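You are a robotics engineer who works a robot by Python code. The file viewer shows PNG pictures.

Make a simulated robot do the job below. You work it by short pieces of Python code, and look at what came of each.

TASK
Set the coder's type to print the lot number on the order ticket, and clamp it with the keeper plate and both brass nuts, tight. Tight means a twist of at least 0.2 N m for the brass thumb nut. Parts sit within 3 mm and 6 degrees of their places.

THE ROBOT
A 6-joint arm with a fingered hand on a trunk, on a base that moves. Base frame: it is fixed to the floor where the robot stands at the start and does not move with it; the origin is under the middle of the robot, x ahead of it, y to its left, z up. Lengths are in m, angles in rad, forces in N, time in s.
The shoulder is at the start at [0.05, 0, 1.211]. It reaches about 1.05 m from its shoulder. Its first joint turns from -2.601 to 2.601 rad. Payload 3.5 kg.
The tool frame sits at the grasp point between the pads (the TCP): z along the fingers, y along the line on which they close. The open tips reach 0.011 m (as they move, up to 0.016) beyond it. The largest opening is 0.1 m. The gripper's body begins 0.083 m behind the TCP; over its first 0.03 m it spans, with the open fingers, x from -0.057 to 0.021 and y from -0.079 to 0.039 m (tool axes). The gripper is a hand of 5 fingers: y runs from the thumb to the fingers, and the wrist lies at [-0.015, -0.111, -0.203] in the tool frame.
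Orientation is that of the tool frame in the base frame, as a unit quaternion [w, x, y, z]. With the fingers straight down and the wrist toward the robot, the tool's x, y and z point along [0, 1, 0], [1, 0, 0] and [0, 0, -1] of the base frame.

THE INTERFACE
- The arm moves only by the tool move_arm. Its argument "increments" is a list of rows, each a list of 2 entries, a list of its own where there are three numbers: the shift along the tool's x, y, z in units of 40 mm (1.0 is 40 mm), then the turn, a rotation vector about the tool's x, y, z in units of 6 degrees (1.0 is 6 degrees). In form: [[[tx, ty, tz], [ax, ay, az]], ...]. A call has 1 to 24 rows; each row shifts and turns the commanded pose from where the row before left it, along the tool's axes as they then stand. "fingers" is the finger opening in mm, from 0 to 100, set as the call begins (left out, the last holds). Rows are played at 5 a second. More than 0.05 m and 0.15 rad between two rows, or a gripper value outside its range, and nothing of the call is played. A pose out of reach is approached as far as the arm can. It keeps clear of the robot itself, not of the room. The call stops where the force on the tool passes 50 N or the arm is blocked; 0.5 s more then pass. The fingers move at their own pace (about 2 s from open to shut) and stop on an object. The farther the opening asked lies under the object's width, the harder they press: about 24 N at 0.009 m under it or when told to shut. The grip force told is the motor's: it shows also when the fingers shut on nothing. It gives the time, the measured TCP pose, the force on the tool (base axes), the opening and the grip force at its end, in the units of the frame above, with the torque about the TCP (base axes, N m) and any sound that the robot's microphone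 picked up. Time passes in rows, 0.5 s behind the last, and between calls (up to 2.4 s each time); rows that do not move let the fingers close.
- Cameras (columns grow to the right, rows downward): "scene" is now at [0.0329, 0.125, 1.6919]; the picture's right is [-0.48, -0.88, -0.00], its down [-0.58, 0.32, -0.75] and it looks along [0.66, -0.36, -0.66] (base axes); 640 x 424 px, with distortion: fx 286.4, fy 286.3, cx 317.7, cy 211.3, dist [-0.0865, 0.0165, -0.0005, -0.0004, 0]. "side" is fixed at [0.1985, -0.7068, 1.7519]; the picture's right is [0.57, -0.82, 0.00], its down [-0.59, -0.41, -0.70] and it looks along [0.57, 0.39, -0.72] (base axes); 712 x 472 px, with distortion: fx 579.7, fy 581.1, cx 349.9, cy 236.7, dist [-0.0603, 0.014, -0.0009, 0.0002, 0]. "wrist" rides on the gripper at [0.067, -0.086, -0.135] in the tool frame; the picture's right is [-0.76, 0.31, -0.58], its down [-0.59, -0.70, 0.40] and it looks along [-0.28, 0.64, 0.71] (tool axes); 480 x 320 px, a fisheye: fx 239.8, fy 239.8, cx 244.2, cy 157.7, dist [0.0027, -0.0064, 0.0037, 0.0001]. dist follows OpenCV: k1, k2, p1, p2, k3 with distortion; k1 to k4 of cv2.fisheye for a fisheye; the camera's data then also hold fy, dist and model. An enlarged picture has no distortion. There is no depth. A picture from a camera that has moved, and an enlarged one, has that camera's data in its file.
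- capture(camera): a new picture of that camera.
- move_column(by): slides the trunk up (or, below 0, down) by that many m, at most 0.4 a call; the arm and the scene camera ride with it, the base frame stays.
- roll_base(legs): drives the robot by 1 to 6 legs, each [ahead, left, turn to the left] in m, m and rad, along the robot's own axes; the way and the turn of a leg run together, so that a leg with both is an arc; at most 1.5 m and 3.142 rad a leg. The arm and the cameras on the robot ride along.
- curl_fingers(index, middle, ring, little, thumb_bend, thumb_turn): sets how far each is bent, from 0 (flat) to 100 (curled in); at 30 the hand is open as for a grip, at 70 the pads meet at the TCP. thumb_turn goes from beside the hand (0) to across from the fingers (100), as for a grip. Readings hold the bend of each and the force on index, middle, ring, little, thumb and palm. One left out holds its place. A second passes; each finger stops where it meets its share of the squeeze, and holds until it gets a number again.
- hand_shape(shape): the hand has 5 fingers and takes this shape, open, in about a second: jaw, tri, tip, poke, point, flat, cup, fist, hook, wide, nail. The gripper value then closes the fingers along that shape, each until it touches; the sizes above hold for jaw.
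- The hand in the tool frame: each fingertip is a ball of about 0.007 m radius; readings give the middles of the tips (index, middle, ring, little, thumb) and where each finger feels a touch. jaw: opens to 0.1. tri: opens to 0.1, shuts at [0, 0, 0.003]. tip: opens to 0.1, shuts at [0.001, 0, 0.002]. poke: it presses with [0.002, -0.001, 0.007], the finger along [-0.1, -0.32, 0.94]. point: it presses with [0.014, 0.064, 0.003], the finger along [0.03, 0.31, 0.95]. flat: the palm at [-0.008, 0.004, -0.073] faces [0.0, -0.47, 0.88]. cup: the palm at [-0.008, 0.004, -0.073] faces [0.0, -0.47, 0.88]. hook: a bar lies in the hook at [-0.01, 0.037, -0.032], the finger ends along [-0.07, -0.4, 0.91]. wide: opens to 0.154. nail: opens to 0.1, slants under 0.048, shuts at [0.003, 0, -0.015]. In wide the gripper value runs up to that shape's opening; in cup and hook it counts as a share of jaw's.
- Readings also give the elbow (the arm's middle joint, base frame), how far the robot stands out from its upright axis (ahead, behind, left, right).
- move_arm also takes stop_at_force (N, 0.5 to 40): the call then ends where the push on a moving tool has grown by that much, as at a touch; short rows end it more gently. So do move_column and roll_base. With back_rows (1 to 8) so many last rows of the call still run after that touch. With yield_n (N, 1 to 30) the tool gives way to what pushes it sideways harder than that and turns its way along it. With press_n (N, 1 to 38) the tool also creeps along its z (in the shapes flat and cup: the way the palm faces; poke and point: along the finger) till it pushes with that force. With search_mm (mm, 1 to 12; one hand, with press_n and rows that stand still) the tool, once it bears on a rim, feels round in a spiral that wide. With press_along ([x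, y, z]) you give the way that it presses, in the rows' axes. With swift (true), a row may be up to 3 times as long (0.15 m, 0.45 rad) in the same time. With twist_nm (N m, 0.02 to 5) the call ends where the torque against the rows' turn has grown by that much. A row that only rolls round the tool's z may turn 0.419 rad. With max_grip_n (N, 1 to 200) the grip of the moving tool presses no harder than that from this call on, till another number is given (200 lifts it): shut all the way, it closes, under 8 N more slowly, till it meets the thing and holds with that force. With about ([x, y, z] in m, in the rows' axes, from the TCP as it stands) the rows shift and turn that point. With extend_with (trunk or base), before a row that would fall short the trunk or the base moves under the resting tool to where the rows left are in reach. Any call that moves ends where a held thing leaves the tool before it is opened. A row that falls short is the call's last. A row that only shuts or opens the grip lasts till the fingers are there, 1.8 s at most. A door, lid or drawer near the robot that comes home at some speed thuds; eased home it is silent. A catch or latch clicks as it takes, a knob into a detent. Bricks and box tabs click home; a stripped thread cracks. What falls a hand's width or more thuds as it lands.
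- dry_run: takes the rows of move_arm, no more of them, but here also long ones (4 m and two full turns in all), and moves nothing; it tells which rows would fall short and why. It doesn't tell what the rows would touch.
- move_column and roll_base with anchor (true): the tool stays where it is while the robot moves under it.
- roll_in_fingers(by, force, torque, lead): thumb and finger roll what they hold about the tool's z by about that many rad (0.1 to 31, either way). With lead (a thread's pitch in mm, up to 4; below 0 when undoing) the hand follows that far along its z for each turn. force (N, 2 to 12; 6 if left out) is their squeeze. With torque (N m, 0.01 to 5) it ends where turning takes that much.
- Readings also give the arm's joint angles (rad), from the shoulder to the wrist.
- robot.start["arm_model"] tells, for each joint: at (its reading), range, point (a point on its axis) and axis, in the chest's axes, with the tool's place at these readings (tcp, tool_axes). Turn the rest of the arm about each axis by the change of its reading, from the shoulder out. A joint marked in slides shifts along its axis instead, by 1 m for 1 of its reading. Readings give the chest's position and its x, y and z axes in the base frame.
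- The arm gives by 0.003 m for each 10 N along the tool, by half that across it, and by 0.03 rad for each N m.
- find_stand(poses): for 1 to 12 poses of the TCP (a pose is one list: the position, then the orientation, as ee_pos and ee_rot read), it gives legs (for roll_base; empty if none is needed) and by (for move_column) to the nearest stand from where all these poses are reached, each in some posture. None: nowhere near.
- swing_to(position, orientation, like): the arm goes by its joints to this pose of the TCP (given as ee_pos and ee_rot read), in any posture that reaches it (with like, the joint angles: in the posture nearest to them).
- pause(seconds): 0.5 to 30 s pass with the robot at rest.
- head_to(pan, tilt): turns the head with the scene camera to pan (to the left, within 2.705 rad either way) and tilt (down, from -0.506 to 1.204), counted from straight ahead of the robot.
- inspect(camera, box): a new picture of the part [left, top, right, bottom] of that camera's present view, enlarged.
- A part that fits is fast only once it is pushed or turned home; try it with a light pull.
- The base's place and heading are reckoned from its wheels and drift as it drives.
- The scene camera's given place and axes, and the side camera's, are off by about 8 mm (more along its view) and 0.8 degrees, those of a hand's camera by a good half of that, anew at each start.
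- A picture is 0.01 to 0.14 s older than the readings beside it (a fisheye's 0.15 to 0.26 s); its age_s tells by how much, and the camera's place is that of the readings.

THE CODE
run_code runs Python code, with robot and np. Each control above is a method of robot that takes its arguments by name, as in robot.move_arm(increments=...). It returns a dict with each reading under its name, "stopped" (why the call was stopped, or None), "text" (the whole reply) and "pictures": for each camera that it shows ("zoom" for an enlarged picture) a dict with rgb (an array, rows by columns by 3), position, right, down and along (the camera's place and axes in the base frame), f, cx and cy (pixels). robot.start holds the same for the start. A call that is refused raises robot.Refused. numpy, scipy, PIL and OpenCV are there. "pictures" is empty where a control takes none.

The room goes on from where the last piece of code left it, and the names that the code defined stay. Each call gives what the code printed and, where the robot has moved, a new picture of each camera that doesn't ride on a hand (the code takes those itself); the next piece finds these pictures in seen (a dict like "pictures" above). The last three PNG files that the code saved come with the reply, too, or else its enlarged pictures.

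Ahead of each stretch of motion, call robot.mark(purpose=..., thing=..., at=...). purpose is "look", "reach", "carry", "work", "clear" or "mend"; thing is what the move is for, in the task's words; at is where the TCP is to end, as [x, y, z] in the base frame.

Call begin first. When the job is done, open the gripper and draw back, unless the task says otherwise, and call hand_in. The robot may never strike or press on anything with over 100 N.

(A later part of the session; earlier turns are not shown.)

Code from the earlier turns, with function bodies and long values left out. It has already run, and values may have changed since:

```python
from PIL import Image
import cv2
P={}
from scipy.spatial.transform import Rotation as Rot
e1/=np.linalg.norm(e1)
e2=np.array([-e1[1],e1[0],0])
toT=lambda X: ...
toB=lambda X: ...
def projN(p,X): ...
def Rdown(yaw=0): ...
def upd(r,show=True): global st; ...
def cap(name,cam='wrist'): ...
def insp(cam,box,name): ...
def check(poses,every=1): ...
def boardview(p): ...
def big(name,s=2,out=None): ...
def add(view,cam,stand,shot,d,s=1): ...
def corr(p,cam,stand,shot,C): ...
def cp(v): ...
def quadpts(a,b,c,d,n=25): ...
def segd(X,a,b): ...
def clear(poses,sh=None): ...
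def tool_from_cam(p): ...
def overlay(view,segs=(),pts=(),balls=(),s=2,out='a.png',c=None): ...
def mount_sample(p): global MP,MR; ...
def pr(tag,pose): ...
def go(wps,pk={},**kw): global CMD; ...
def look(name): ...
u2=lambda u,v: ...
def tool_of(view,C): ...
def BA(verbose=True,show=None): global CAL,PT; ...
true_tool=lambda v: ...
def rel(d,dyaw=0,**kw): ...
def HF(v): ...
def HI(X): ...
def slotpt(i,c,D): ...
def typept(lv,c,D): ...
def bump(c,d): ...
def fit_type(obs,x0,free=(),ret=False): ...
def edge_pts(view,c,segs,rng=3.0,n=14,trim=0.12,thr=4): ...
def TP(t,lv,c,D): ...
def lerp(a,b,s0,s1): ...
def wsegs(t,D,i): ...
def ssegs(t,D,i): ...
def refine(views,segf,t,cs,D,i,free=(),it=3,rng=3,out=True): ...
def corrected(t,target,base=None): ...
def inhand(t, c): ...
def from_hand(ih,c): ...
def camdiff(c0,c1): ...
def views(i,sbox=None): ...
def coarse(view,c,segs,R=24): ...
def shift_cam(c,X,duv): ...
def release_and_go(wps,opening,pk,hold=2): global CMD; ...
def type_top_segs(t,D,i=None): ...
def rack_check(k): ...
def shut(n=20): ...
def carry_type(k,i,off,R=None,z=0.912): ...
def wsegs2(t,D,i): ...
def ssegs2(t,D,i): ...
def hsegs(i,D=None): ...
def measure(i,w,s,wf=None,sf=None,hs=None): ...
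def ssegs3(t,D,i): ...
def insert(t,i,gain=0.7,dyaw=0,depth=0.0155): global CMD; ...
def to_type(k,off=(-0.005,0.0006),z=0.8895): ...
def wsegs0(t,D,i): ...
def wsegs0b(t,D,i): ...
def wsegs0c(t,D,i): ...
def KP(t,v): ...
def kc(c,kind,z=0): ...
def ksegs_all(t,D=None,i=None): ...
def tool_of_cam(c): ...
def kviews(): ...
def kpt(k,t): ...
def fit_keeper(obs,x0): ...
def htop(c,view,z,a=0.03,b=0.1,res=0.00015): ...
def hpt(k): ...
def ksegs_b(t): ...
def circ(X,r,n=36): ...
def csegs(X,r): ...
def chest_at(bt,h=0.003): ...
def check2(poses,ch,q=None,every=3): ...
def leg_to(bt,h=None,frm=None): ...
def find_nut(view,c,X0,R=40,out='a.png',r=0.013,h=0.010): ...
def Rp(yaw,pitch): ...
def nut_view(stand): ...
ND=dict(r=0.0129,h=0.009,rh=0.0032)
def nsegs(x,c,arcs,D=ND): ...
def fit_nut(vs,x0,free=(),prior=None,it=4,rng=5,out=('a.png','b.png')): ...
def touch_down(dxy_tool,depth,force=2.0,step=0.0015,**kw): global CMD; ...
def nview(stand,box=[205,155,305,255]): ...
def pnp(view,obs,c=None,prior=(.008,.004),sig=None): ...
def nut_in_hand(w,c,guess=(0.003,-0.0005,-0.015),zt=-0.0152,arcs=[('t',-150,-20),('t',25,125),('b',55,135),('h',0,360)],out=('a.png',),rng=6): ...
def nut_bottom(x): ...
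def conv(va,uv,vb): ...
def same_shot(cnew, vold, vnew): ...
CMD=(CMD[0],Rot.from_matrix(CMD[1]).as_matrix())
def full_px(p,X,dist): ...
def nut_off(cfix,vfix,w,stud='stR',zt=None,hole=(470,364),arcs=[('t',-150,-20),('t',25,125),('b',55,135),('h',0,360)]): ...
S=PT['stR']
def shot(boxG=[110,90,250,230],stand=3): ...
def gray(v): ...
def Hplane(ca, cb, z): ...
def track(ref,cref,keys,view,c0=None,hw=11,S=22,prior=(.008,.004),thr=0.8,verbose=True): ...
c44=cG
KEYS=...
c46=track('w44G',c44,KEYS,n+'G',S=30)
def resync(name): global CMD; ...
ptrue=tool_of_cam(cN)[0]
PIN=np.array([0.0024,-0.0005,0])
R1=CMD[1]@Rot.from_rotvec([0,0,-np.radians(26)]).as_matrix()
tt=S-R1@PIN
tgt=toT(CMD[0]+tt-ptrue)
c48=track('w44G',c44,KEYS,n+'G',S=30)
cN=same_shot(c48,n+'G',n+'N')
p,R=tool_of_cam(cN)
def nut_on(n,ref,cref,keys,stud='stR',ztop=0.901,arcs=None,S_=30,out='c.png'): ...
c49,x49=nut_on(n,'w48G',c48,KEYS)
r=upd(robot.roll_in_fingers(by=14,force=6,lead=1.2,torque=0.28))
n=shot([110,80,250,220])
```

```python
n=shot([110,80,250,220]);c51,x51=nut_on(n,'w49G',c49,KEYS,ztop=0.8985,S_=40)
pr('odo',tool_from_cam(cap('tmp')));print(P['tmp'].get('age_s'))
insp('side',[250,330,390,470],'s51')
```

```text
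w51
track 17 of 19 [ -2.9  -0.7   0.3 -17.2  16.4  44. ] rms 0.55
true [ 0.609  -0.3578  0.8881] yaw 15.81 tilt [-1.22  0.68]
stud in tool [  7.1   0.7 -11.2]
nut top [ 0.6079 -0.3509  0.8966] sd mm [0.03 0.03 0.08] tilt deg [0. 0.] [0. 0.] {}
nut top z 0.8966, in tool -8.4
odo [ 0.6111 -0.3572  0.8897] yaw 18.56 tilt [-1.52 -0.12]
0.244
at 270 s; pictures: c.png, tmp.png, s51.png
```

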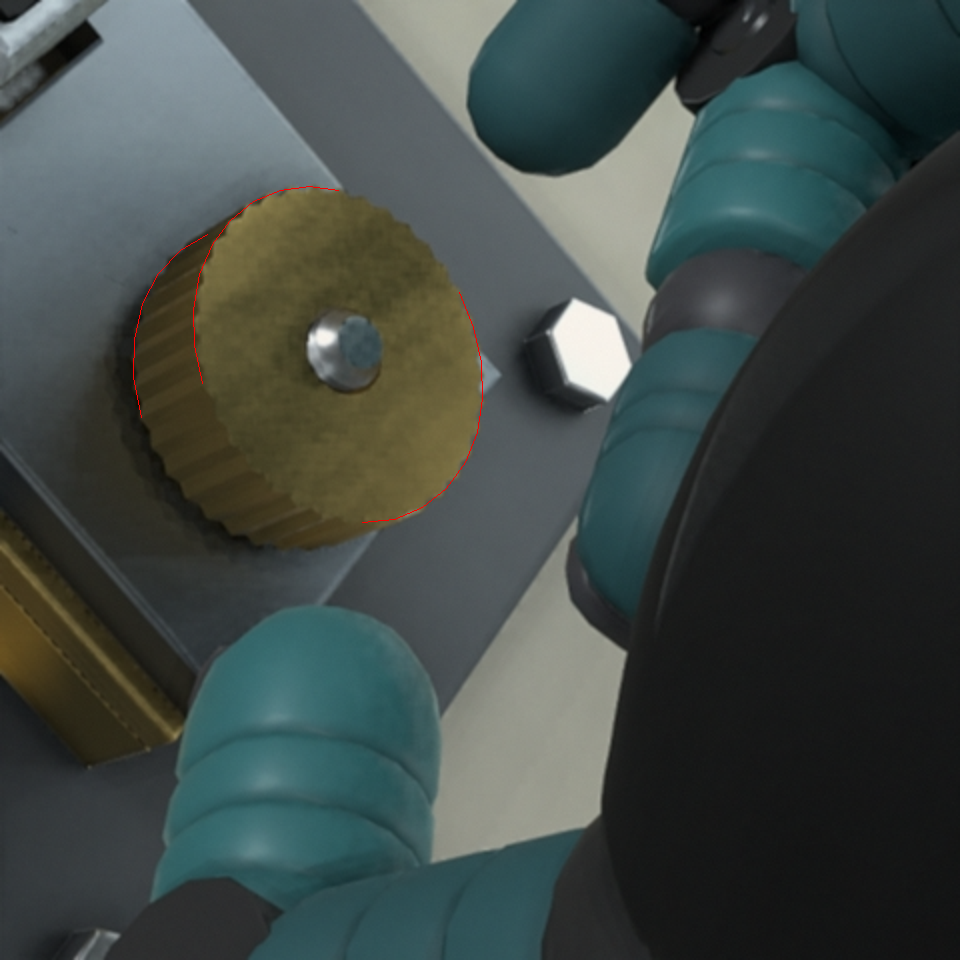

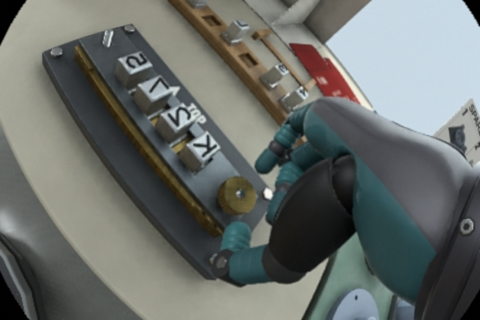

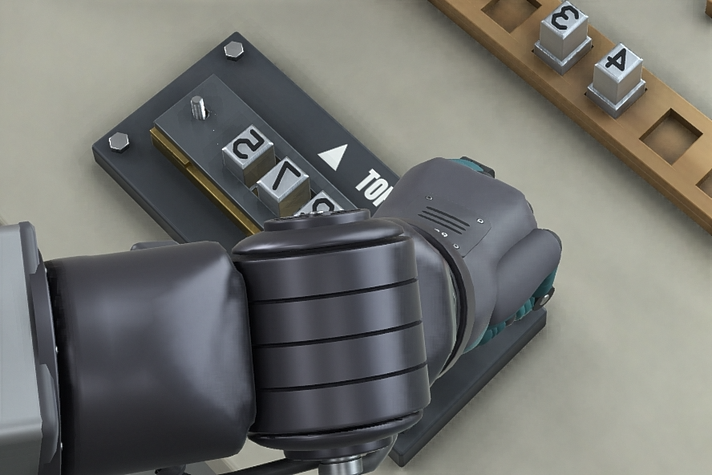

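```python
r=upd(robot.pause(seconds=0.6));print(r['text'])
n=shot([110,80,250,220]);c52,x52=nut_on(n,'w49G',c49,KEYS,ztop=0.8985,S_=40)
pr('odo',tool_from_cam(cap('tmp')));big(n+'N',out='a.png')
```

```text
t 270.3 T [ 0.6114 -0.3574  0.8892] yaw 18.11 tilt [-1.49 -0.04] F [-0.3  0.5 -1.4] Tq [ 0.013 -0.018 -0.03 ] open 0.0427 grip 0.0 stop None
time_s: 270.3
ee_pos: [0.5427, -0.4551, 0.8892]
ee_rot: [-0.011, 0.653, 0.757, -0.007]
ft_force: [-0.2, 0.5, -1.4]
mean force: [-0.12, 0.08, 0.27]
wrist_torque: [0.01, -0.02, -0.03]
opening: 0.0427
gripper_force: 0.0
shape: nail
bend: [63.0, 91.0, 94.0, 96.0, 44.0, 100.0]
finger forces: [0.1, 0.1, 0.1, 0.0, 0.0, 0.1]
fingertips: [[0.0017, 0.0284, -0.0145], [-0.0091, -0.0126, -0.0311], [-0.0238, -0.0174, -0.0413], [-0.0328, -0.0163, -0.0488], [0.0018, -0.0291, -0.0138]]
joint angles: [0.712, 1.368, 0.0, 0.093, 0.553, -1.012, -1.073]
elbow: [0.368, -0.4229, 1.1154]
trunk travel left (down, up): [-0.706, 0.004]
robot x, y, heading: [-0.0346, -0.1187, -0.005]
stands out: [0.642, 0.34, 0.31, 0.421]
chest position: [-0.0337, -0.12, 1.2106]
chest axes: [[1.0, -0.0018, 0.0009], [0.0018, 1.0, 0.0002], [-0.0009, -0.0002, 1.0]]
head pan, tilt: [-0.951, 0.798]
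w52
track 15 of 19 [-1.2  4.  -0.9  8.3  2.2  7.3] rms 0.49
true [ 0.6088 -0.3588  0.8885] yaw 18.28 tilt [-1.16  0.45]
stud in tool [  8.    1.5 -10.9]
nut top [ 0.608  -0.3509  0.8967] sd mm [0.03 0.04 0.09] tilt deg [0. 0.] [0. 0.] {}
nut top z 0.8967, in tool -8.1
odo [ 0.611  -0.3574  0.8896] yaw 18.35 tilt [-1.58 -0.04]
at 270 s; pictures: scene, side, c.png, tmp.png, a.png
```

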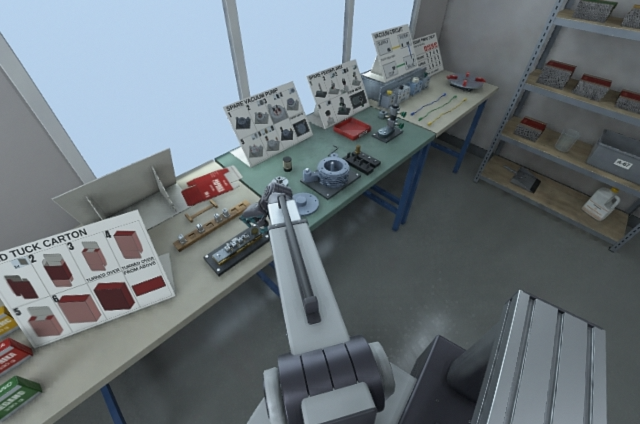

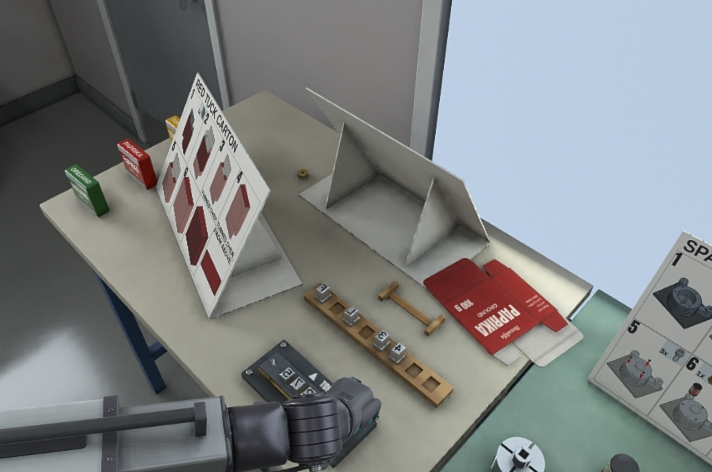

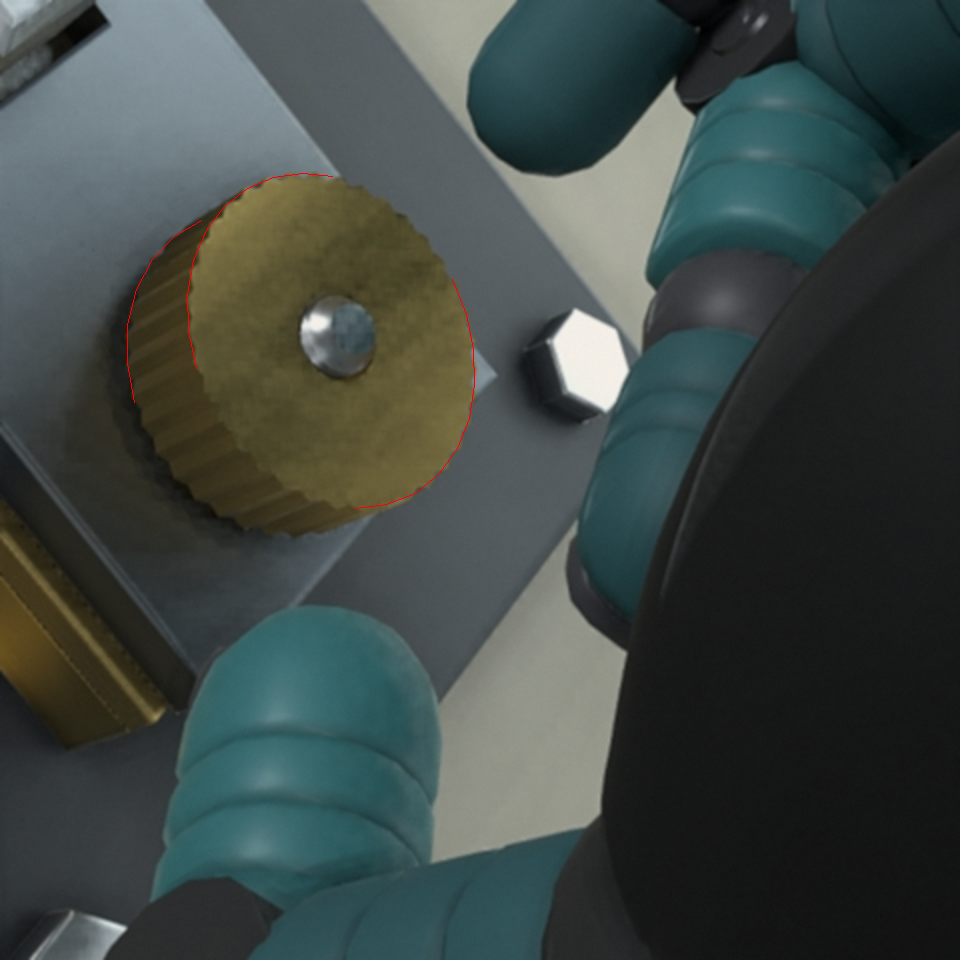

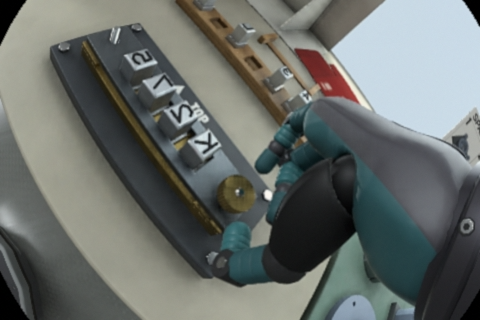

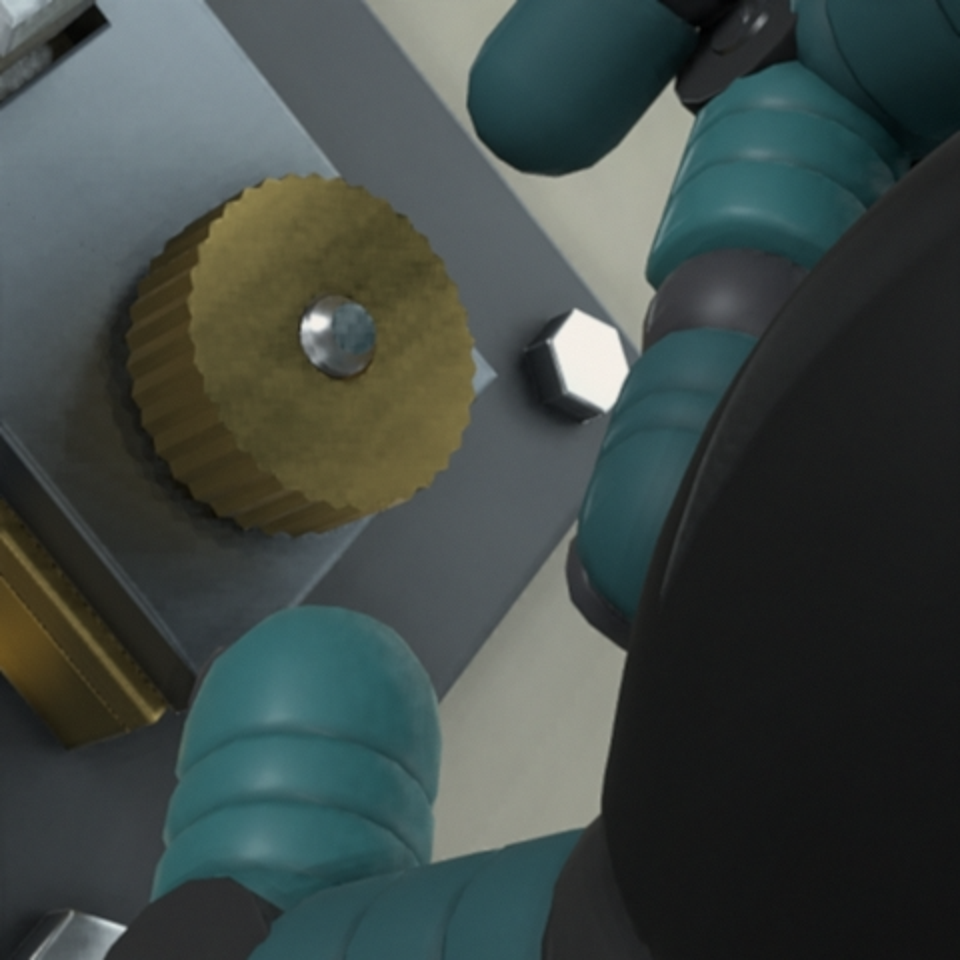

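```python
resync('tmp');cN=same_shot(c52,'w52G','w52N');ptrue=tool_of_cam(cN)[0];PIN=np.array([0.0024,-0.0007,0])
R1=Rdown(np.radians(14));tt=S-R1@PIN;tt[2]=0.8966-0.0165
tgt=toT(CMD[0]+tt-ptrue);print(tgt,toT(tt))
robot.mark(purpose='reach',thing='right brass nut',at=[float(v) for v in toB(tgt)])
r=go([(tgt,R1)],pk=dict(step=0.003,rstep=0.1),hold=2,fingers=35);print(r['fingertips'],r['finger forces'])
n=shot([110,80,250,220]);c53,x53=nut_on(n,'w49G',c49,KEYS,ztop=0.8985,S_=40);big(n+'N',out='a.png')
```

```text
[ 0.6115 -0.3516  0.8813] [ 0.6092 -0.353   0.8801]
t 272.0 T [ 0.6129 -0.352   0.8818] yaw 14.13 tilt [-0.19  0.13] F [ 0.2 -0.3 -1.5] Tq [ 0.033 -0.015  0.03 ] open 0.0354 grip 0.0 stop None
[[0.0024, 0.0246, -0.0137], [-0.0087, -0.011, -0.0325], [-0.0238, -0.0169, -0.0411], [-0.0327, -0.0156, -0.0474], [0.0016, -0.0245, -0.0152]] [0.0, 0.0, 0.1, 0.0, 0.0, 0.0]
w53
track 18 of 19 [-0.7  3.7  0.3  6.7  4.7  7.3] rms 0.36
true [ 0.6103 -0.3527  0.88  ] yaw 14.01 tilt [0.12 0.54]
stud in tool [  2.6  -1.7 -19.4]
nut top [ 0.608  -0.3509  0.8967] sd mm [0.04 0.03 0.08] tilt deg [0. 0.] [0. 0.] {}
nut top z 0.8967, in tool -16.7
at 272 s; pictures: scene, side, b.png, c.png, a.png
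```

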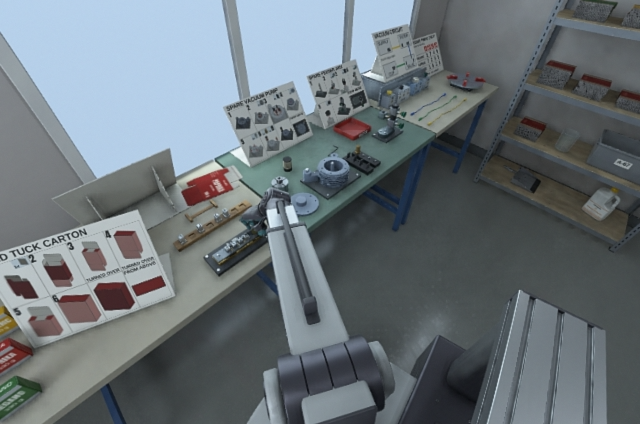

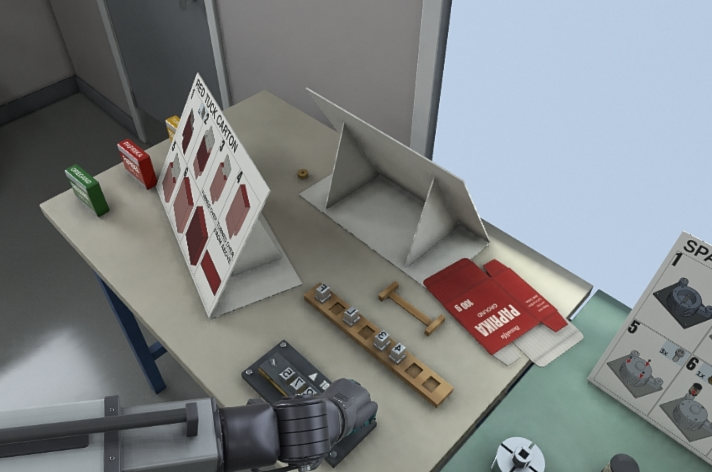

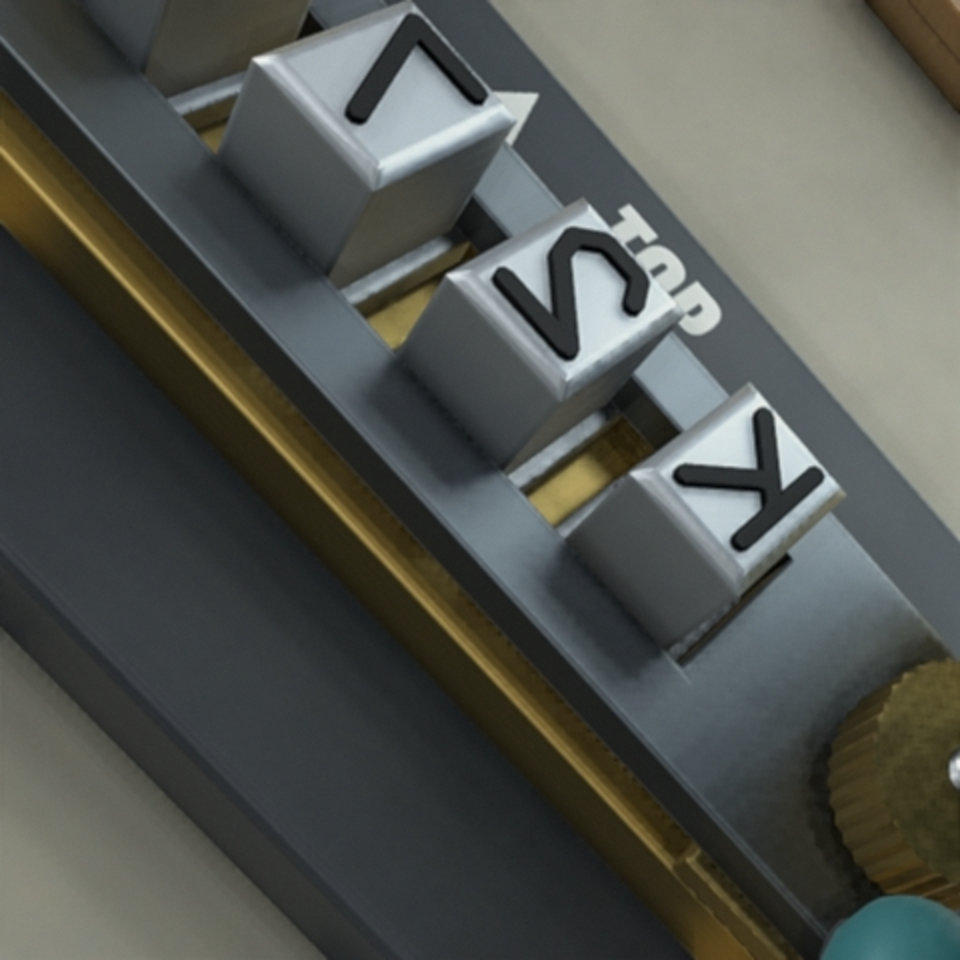

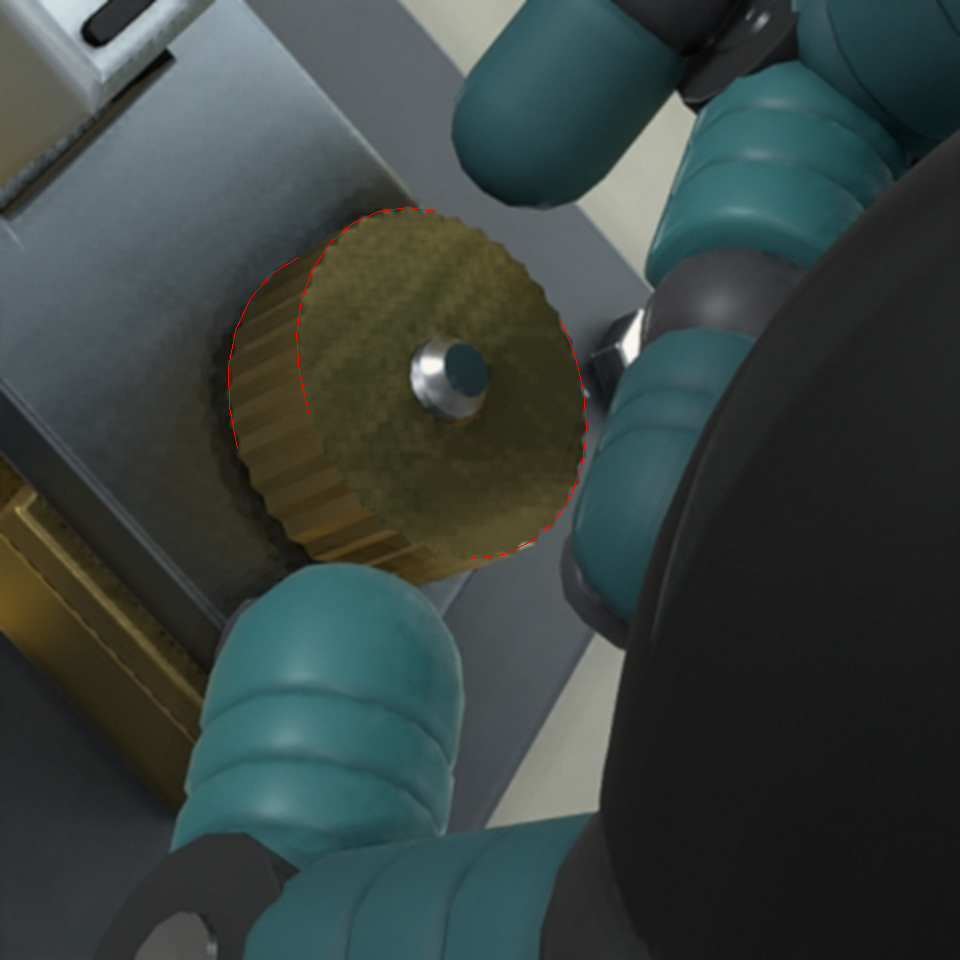

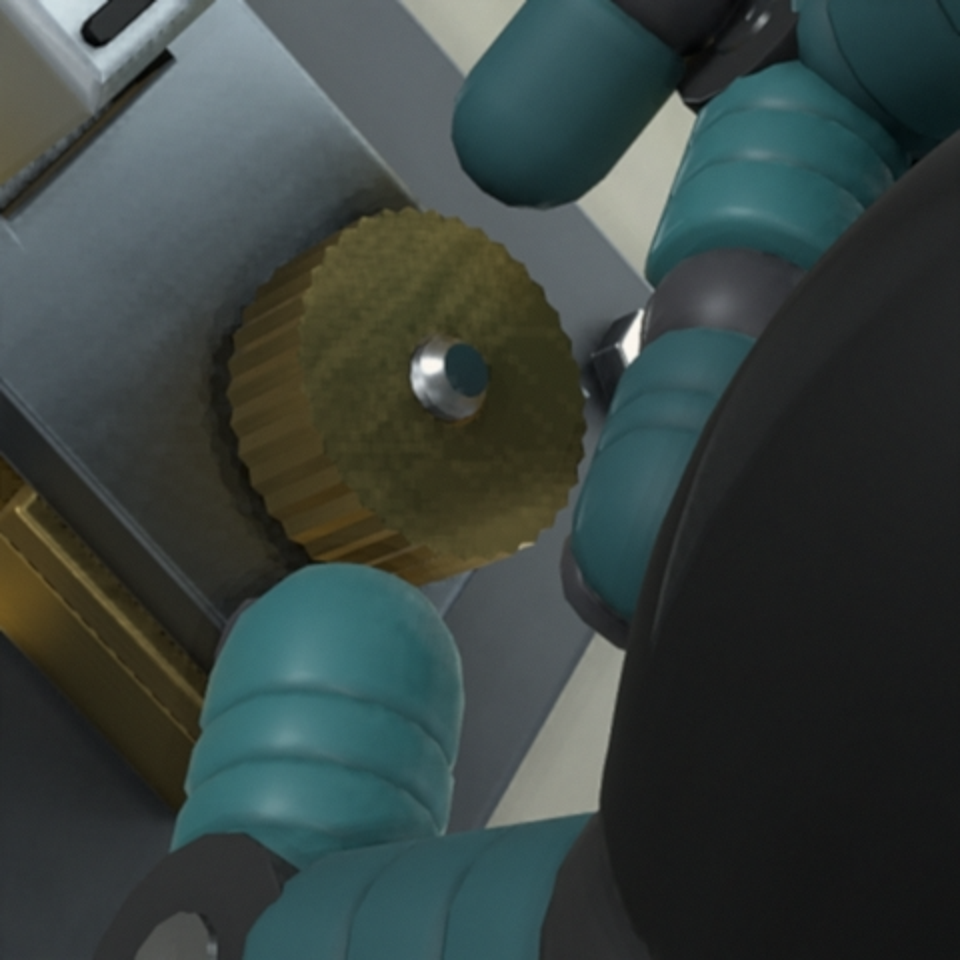

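```python
robot.mark(purpose='work',thing='right brass nut',at=[float(v) for v in toB(tgt)])
r=upd(robot.move_arm(increments=[[[0,-0.0008/0.04,0],[0,0,0]]]+[[[0,0,0],[0,0,0]]]*5,fingers=0,max_grip_n=20));print(r['text'])
n=shot([110,80,250,220])
```

```text
t 274.4 T [ 0.6118 -0.3534  0.8821] yaw 14.05 tilt [-0.38  0.25] F [ 0.4 -2.3  1.8] Tq [-0.     0.122 -0.07 ] open 0.019 grip 20.1 stop None
time_s: 274.4
ee_pos: [0.5437, -0.4512, 0.8821]
ee_rot: [-0.004, 0.68, 0.734, 0.0]
ft_force: [0.0, -2.3, 1.8]
mean force: [0.48, -1.19, 1.34]
wrist_torque: [0.02, 0.12, -0.07]
opening: 0.019
gripper_force: 20.1
shape: nail
bend: [73.0, 100.0, 100.0, 100.0, 47.0, 100.0]
finger forces: [19.1, 0.0, 0.0, 0.1, 18.8, 0.0]
fingertips: [[0.0042, 0.0167, -0.0141], [-0.0084, -0.0158, -0.0484], [-0.0231, -0.0196, -0.0537], [-0.0314, -0.0165, -0.0619], [0.0038, -0.0177, -0.0143]]
touch: [[0.0038, 0.013, -0.0133], -, -, -, [0.0001, -0.0125, -0.0085]]
joint angles: [0.7, 1.347, 0.0, 0.082, 0.546, -0.939, -1.011]
elbow: [0.3611, -0.4126, 1.1127]
joints allow a turn about the tool's z of: [3.316, -2.094]
trunk travel left (down, up): [-0.706, 0.004]
robot x, y, heading: [-0.0346, -0.1188, -0.005]
stands out: [0.635, 0.34, 0.31, 0.406]
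chest position: [-0.0338, -0.1202, 1.2106]
chest axes: [[1.0, -0.0018, 0.001], [0.0018, 1.0, 0.0003], [-0.001, -0.0003, 1.0]]
head pan, tilt: [-0.951, 0.798]
w54
at 274 s; pictures: scene, side, w54G.png, a.png, b.png
```

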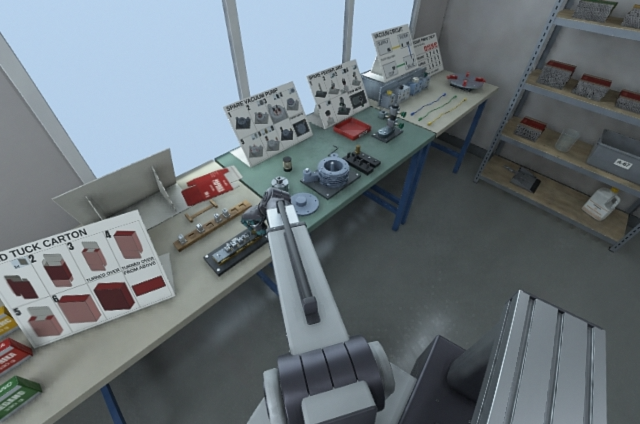

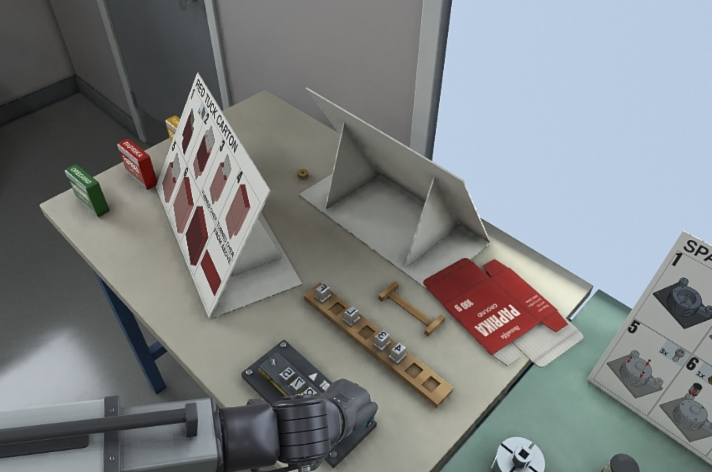

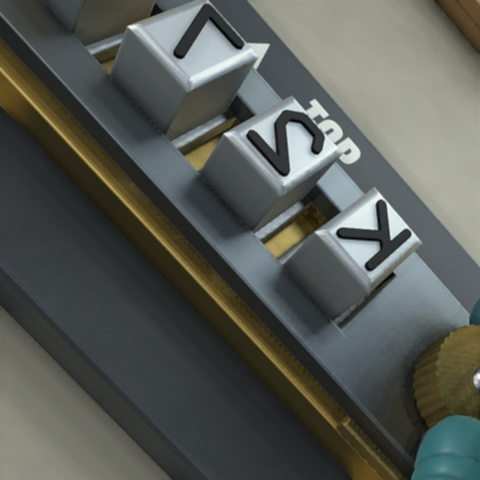

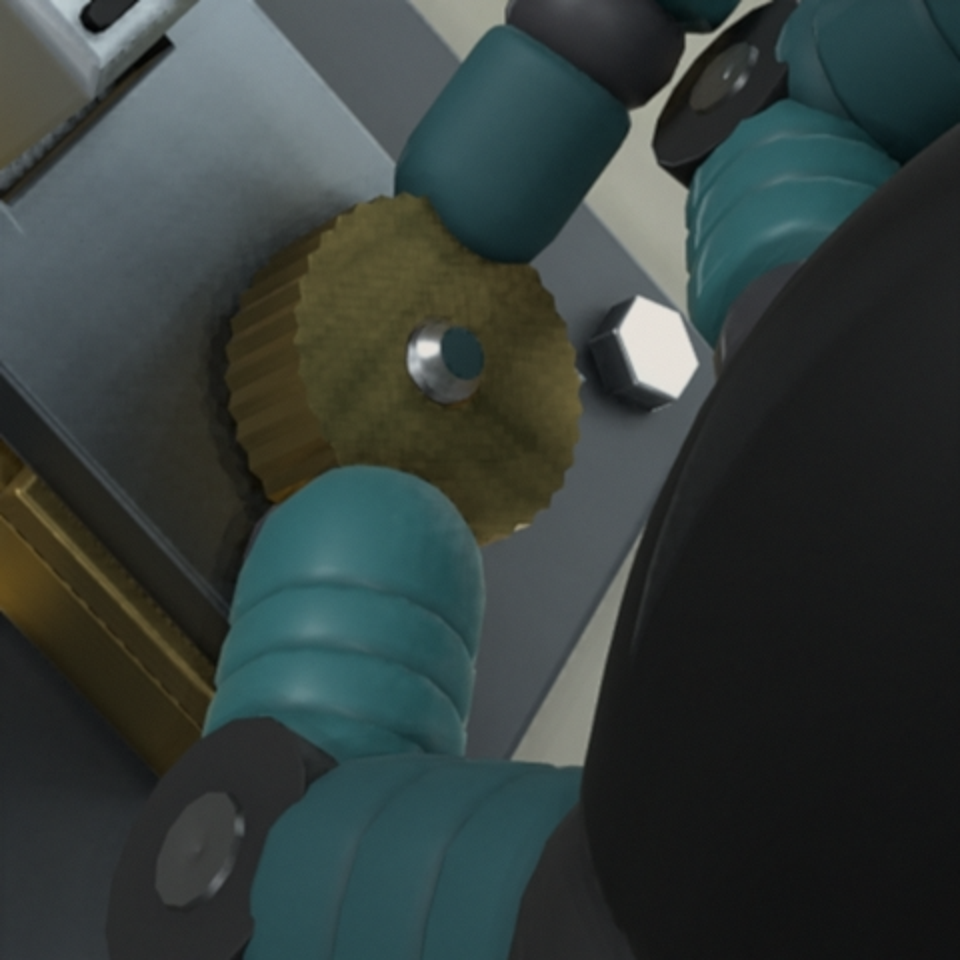

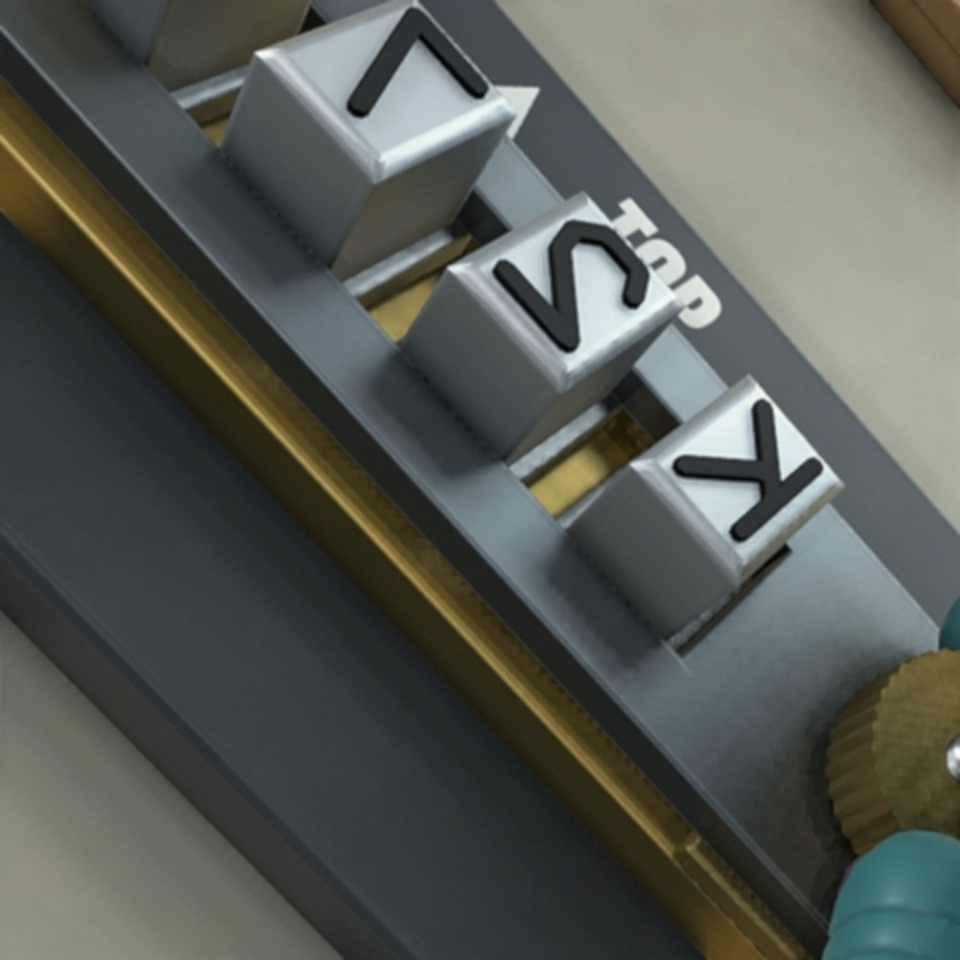

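```python
r=upd(robot.move_arm(increments=[[[0,0,0],[0,0,0.25]]]*24,about=[0.0028,-0.0006,-0.013],twist_nm=0.33));print(r['text'])
n=shot([110,80,250,220])
```

```text
t 281.1 T [ 0.6096 -0.3531  0.8834] yaw -21.41 tilt [-0.39  0.12] F [-1.5 -4.3  2.6] Tq [0.079 0.074 0.31 ] open 0.0189 grip 20.1 stop None
time_s: 281.1
ee_pos: [0.5416, -0.4505, 0.8834]
ee_rot: [-0.003, 0.871, 0.492, -0.002]
ft_force: [-2.2, -4.0, 2.6]
wrist_torque: [0.09, 0.06, 0.31]
opening: 0.0189
gripper_force: 20.1
shape: nail
bend: [73.0, 100.0, 100.0, 100.0, 47.0, 100.0]
finger forces: [20.1, 0.0, 0.1, 0.1, 20.1, 0.1]
fingertips: [[0.0031, 0.0173, -0.0133], [-0.0071, -0.0159, -0.0483], [-0.0225, -0.0193, -0.0551], [-0.0319, -0.0178, -0.0626], [0.0038, -0.0177, -0.0143]]
touch: [[0.0036, 0.0131, -0.0142], -, -, -, [0.0045, -0.0135, -0.0097]]
joint angles: [0.59, 1.33, 0.0, 0.045, 0.045, -0.693, -0.075]
elbow: [0.3631, -0.3504, 1.1103]
joints allow a turn about the tool's z of: [2.793, -2.793]
trunk travel left (down, up): [-0.706, 0.004]
robot x, y, heading: [-0.0346, -0.1188, -0.005]
stands out: [0.631, 0.34, 0.31, 0.394]
chest position: [-0.0341, -0.1202, 1.2106]
chest axes: [[1.0, -0.0019, 0.0012], [0.0019, 1.0, 0.0003], [-0.0012, -0.0003, 1.0]]
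head pan, tilt: [-0.951, 0.798]
w55
at 281 s; pictures: scene, side, w55G.png, a.png, b.png
```

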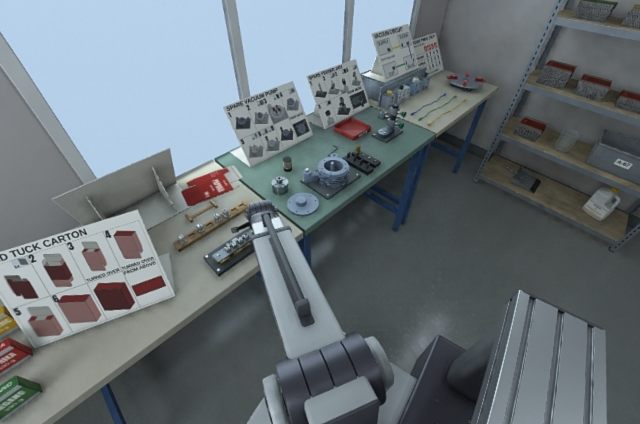

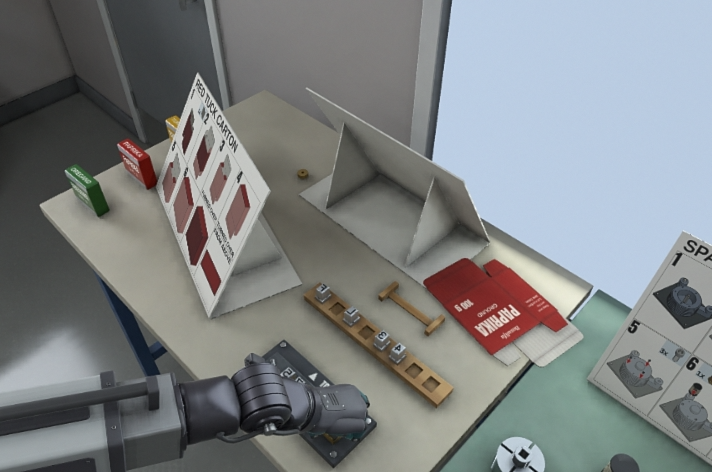

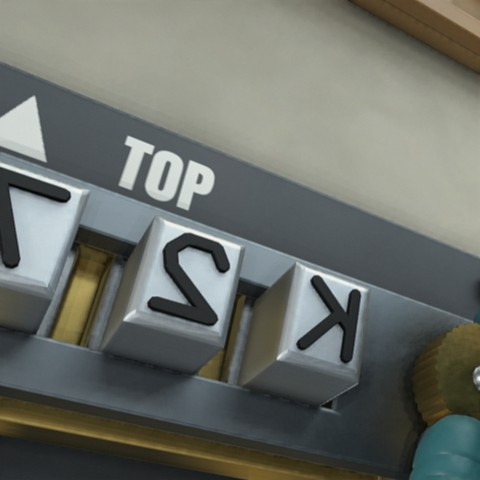

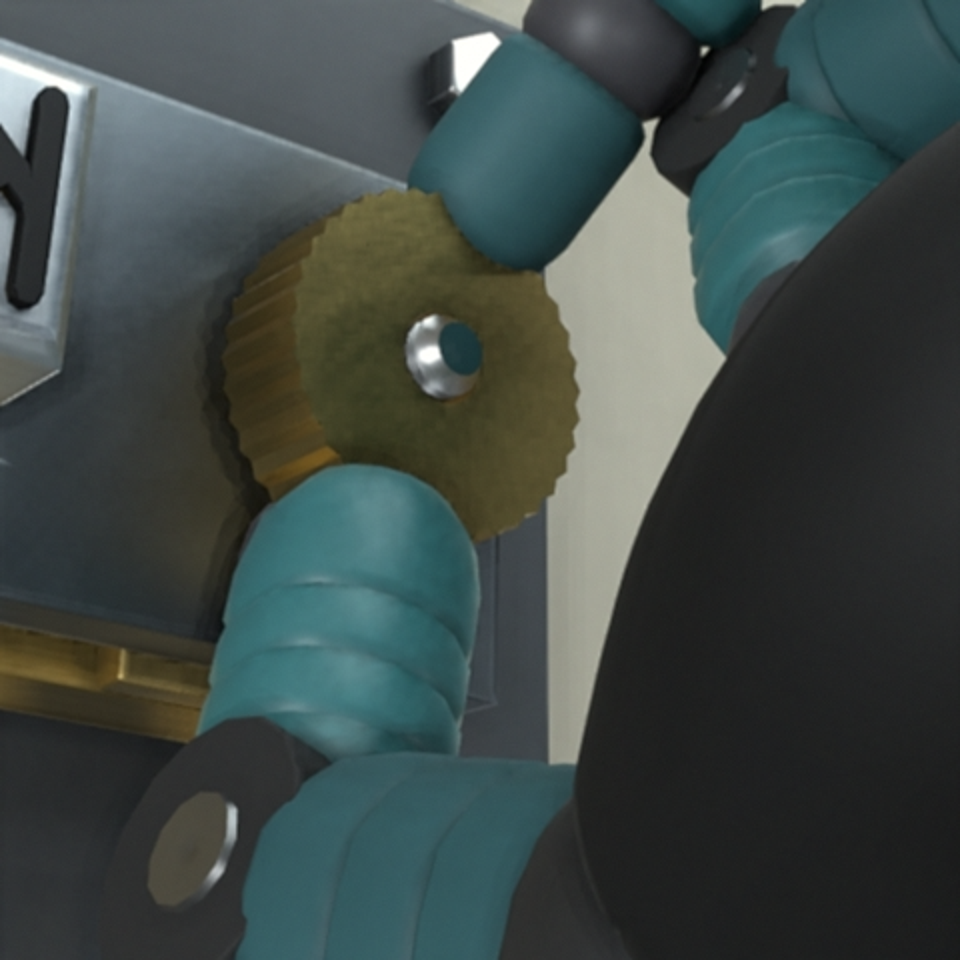

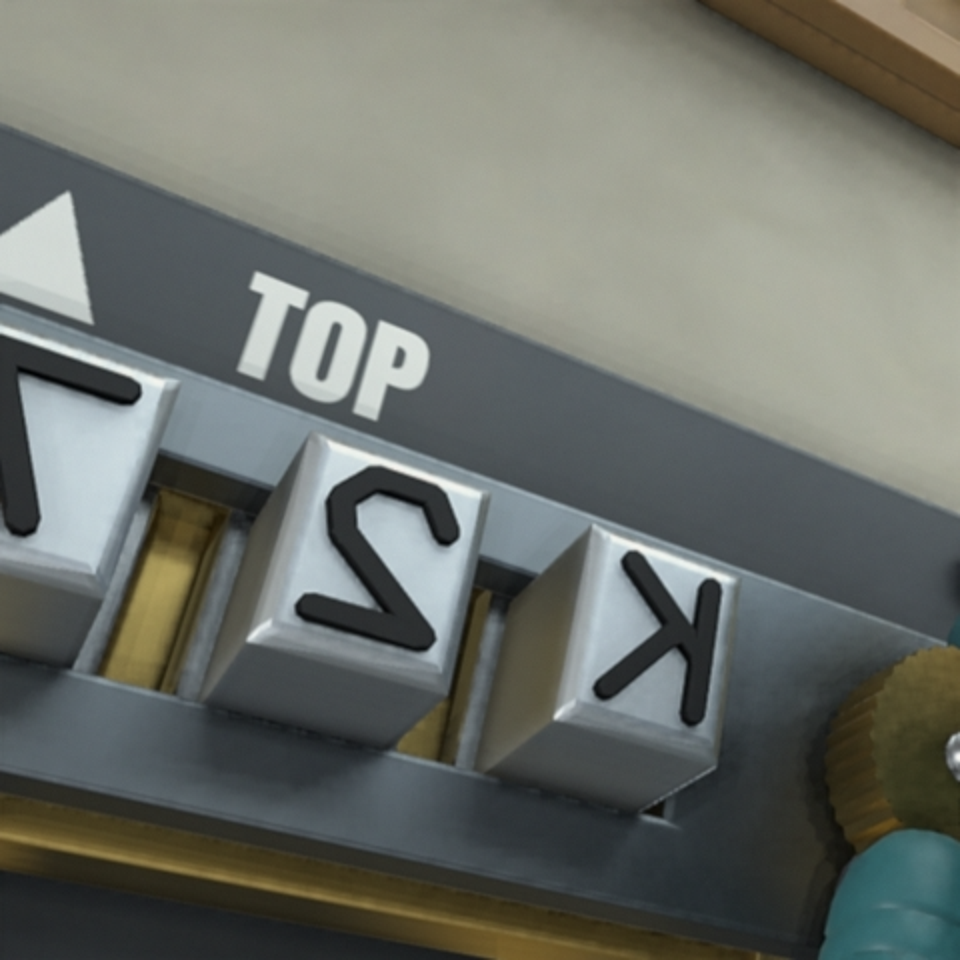

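```python
for i in range(3): r=upd(robot.pause(seconds=0.5))
print(r['finger forces'],r.get('touch'))
c55,x55=nut_on('w55','w46G',c46,KEYS,ztop=0.8985,S_=40)
# top view of the nut's face before and after the test
def topview(view,c,X,R=0.016,N=400):
    g=np.linspace(R,-R,N);A,B=np.meshgrid(g,g,indexing='ij');Q=X+A[...,None]*e1+B[...,None]*e2;U=projN(c,Q.reshape(-1,3)).reshape(N,N,2).astype(np.float32)
    return cv2.remap(np.asarray(P[view]['rgb']).astype(np.uint8),U[...,0],U[...,1],cv2.INTER_CUBIC)
c54=track('w53G',c53,KEYS,'w54G')
ims=[topview(n+'N',same_shot(c,n+'G',n+'N'),np.r_[S[:2],0.8966]) for n,c in(('w53',c53),('w54',c54),('w55',c55))]
Image.fromarray(np.hstack(ims)).save('a.png')
```

```text
t 281.6 T [ 0.6096 -0.3531  0.8834] yaw -21.41 tilt [-0.39  0.12] F [-2.2 -4.4  1.7] Tq [0.087 0.086 0.28 ] open 0.0189 grip 20.0 stop None
t 282.1 T [ 0.6096 -0.3531  0.8834] yaw -21.41 tilt [-0.39  0.12] F [-1.7 -4.1  2.2] Tq [0.044 0.099 0.28 ] open 0.0189 grip 19.9 stop None
t 282.6 T [ 0.6096 -0.3531  0.8834] yaw -21.41 tilt [-0.39  0.12] F [-1.1 -5.   2.2] Tq [0.057 0.081 0.28 ] open 0.0189 grip 19.9 stop None
[20.0, 0.0, 0.1, 0.0, 20.2, 0.1] [[0.0026, 0.0129, -0.0141], None, None, None, [0.0051, -0.0135, -0.0097]]
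track 17 of 19 [ 1.1  6.2 -0.4  7.3 -2.7 -7.5] rms 0.39
true [ 0.6063 -0.3539  0.881 ] yaw -20.70 tilt [-0.38  0.19]
stud in tool [  3.4   0.3 -18.4]
nut top [ 0.6076 -0.3509  0.897 ] sd mm [0.05 0.03 0.07] tilt deg [ 0. -0.] [0. 0.] {}
nut top z 0.8970, in tool -15.9
track 18 of 19 [-2.3  4.7  0.1  9.   3.5  4.1] rms 0.07
at 283 s; pictures: scene, side, c.png, a.png
```

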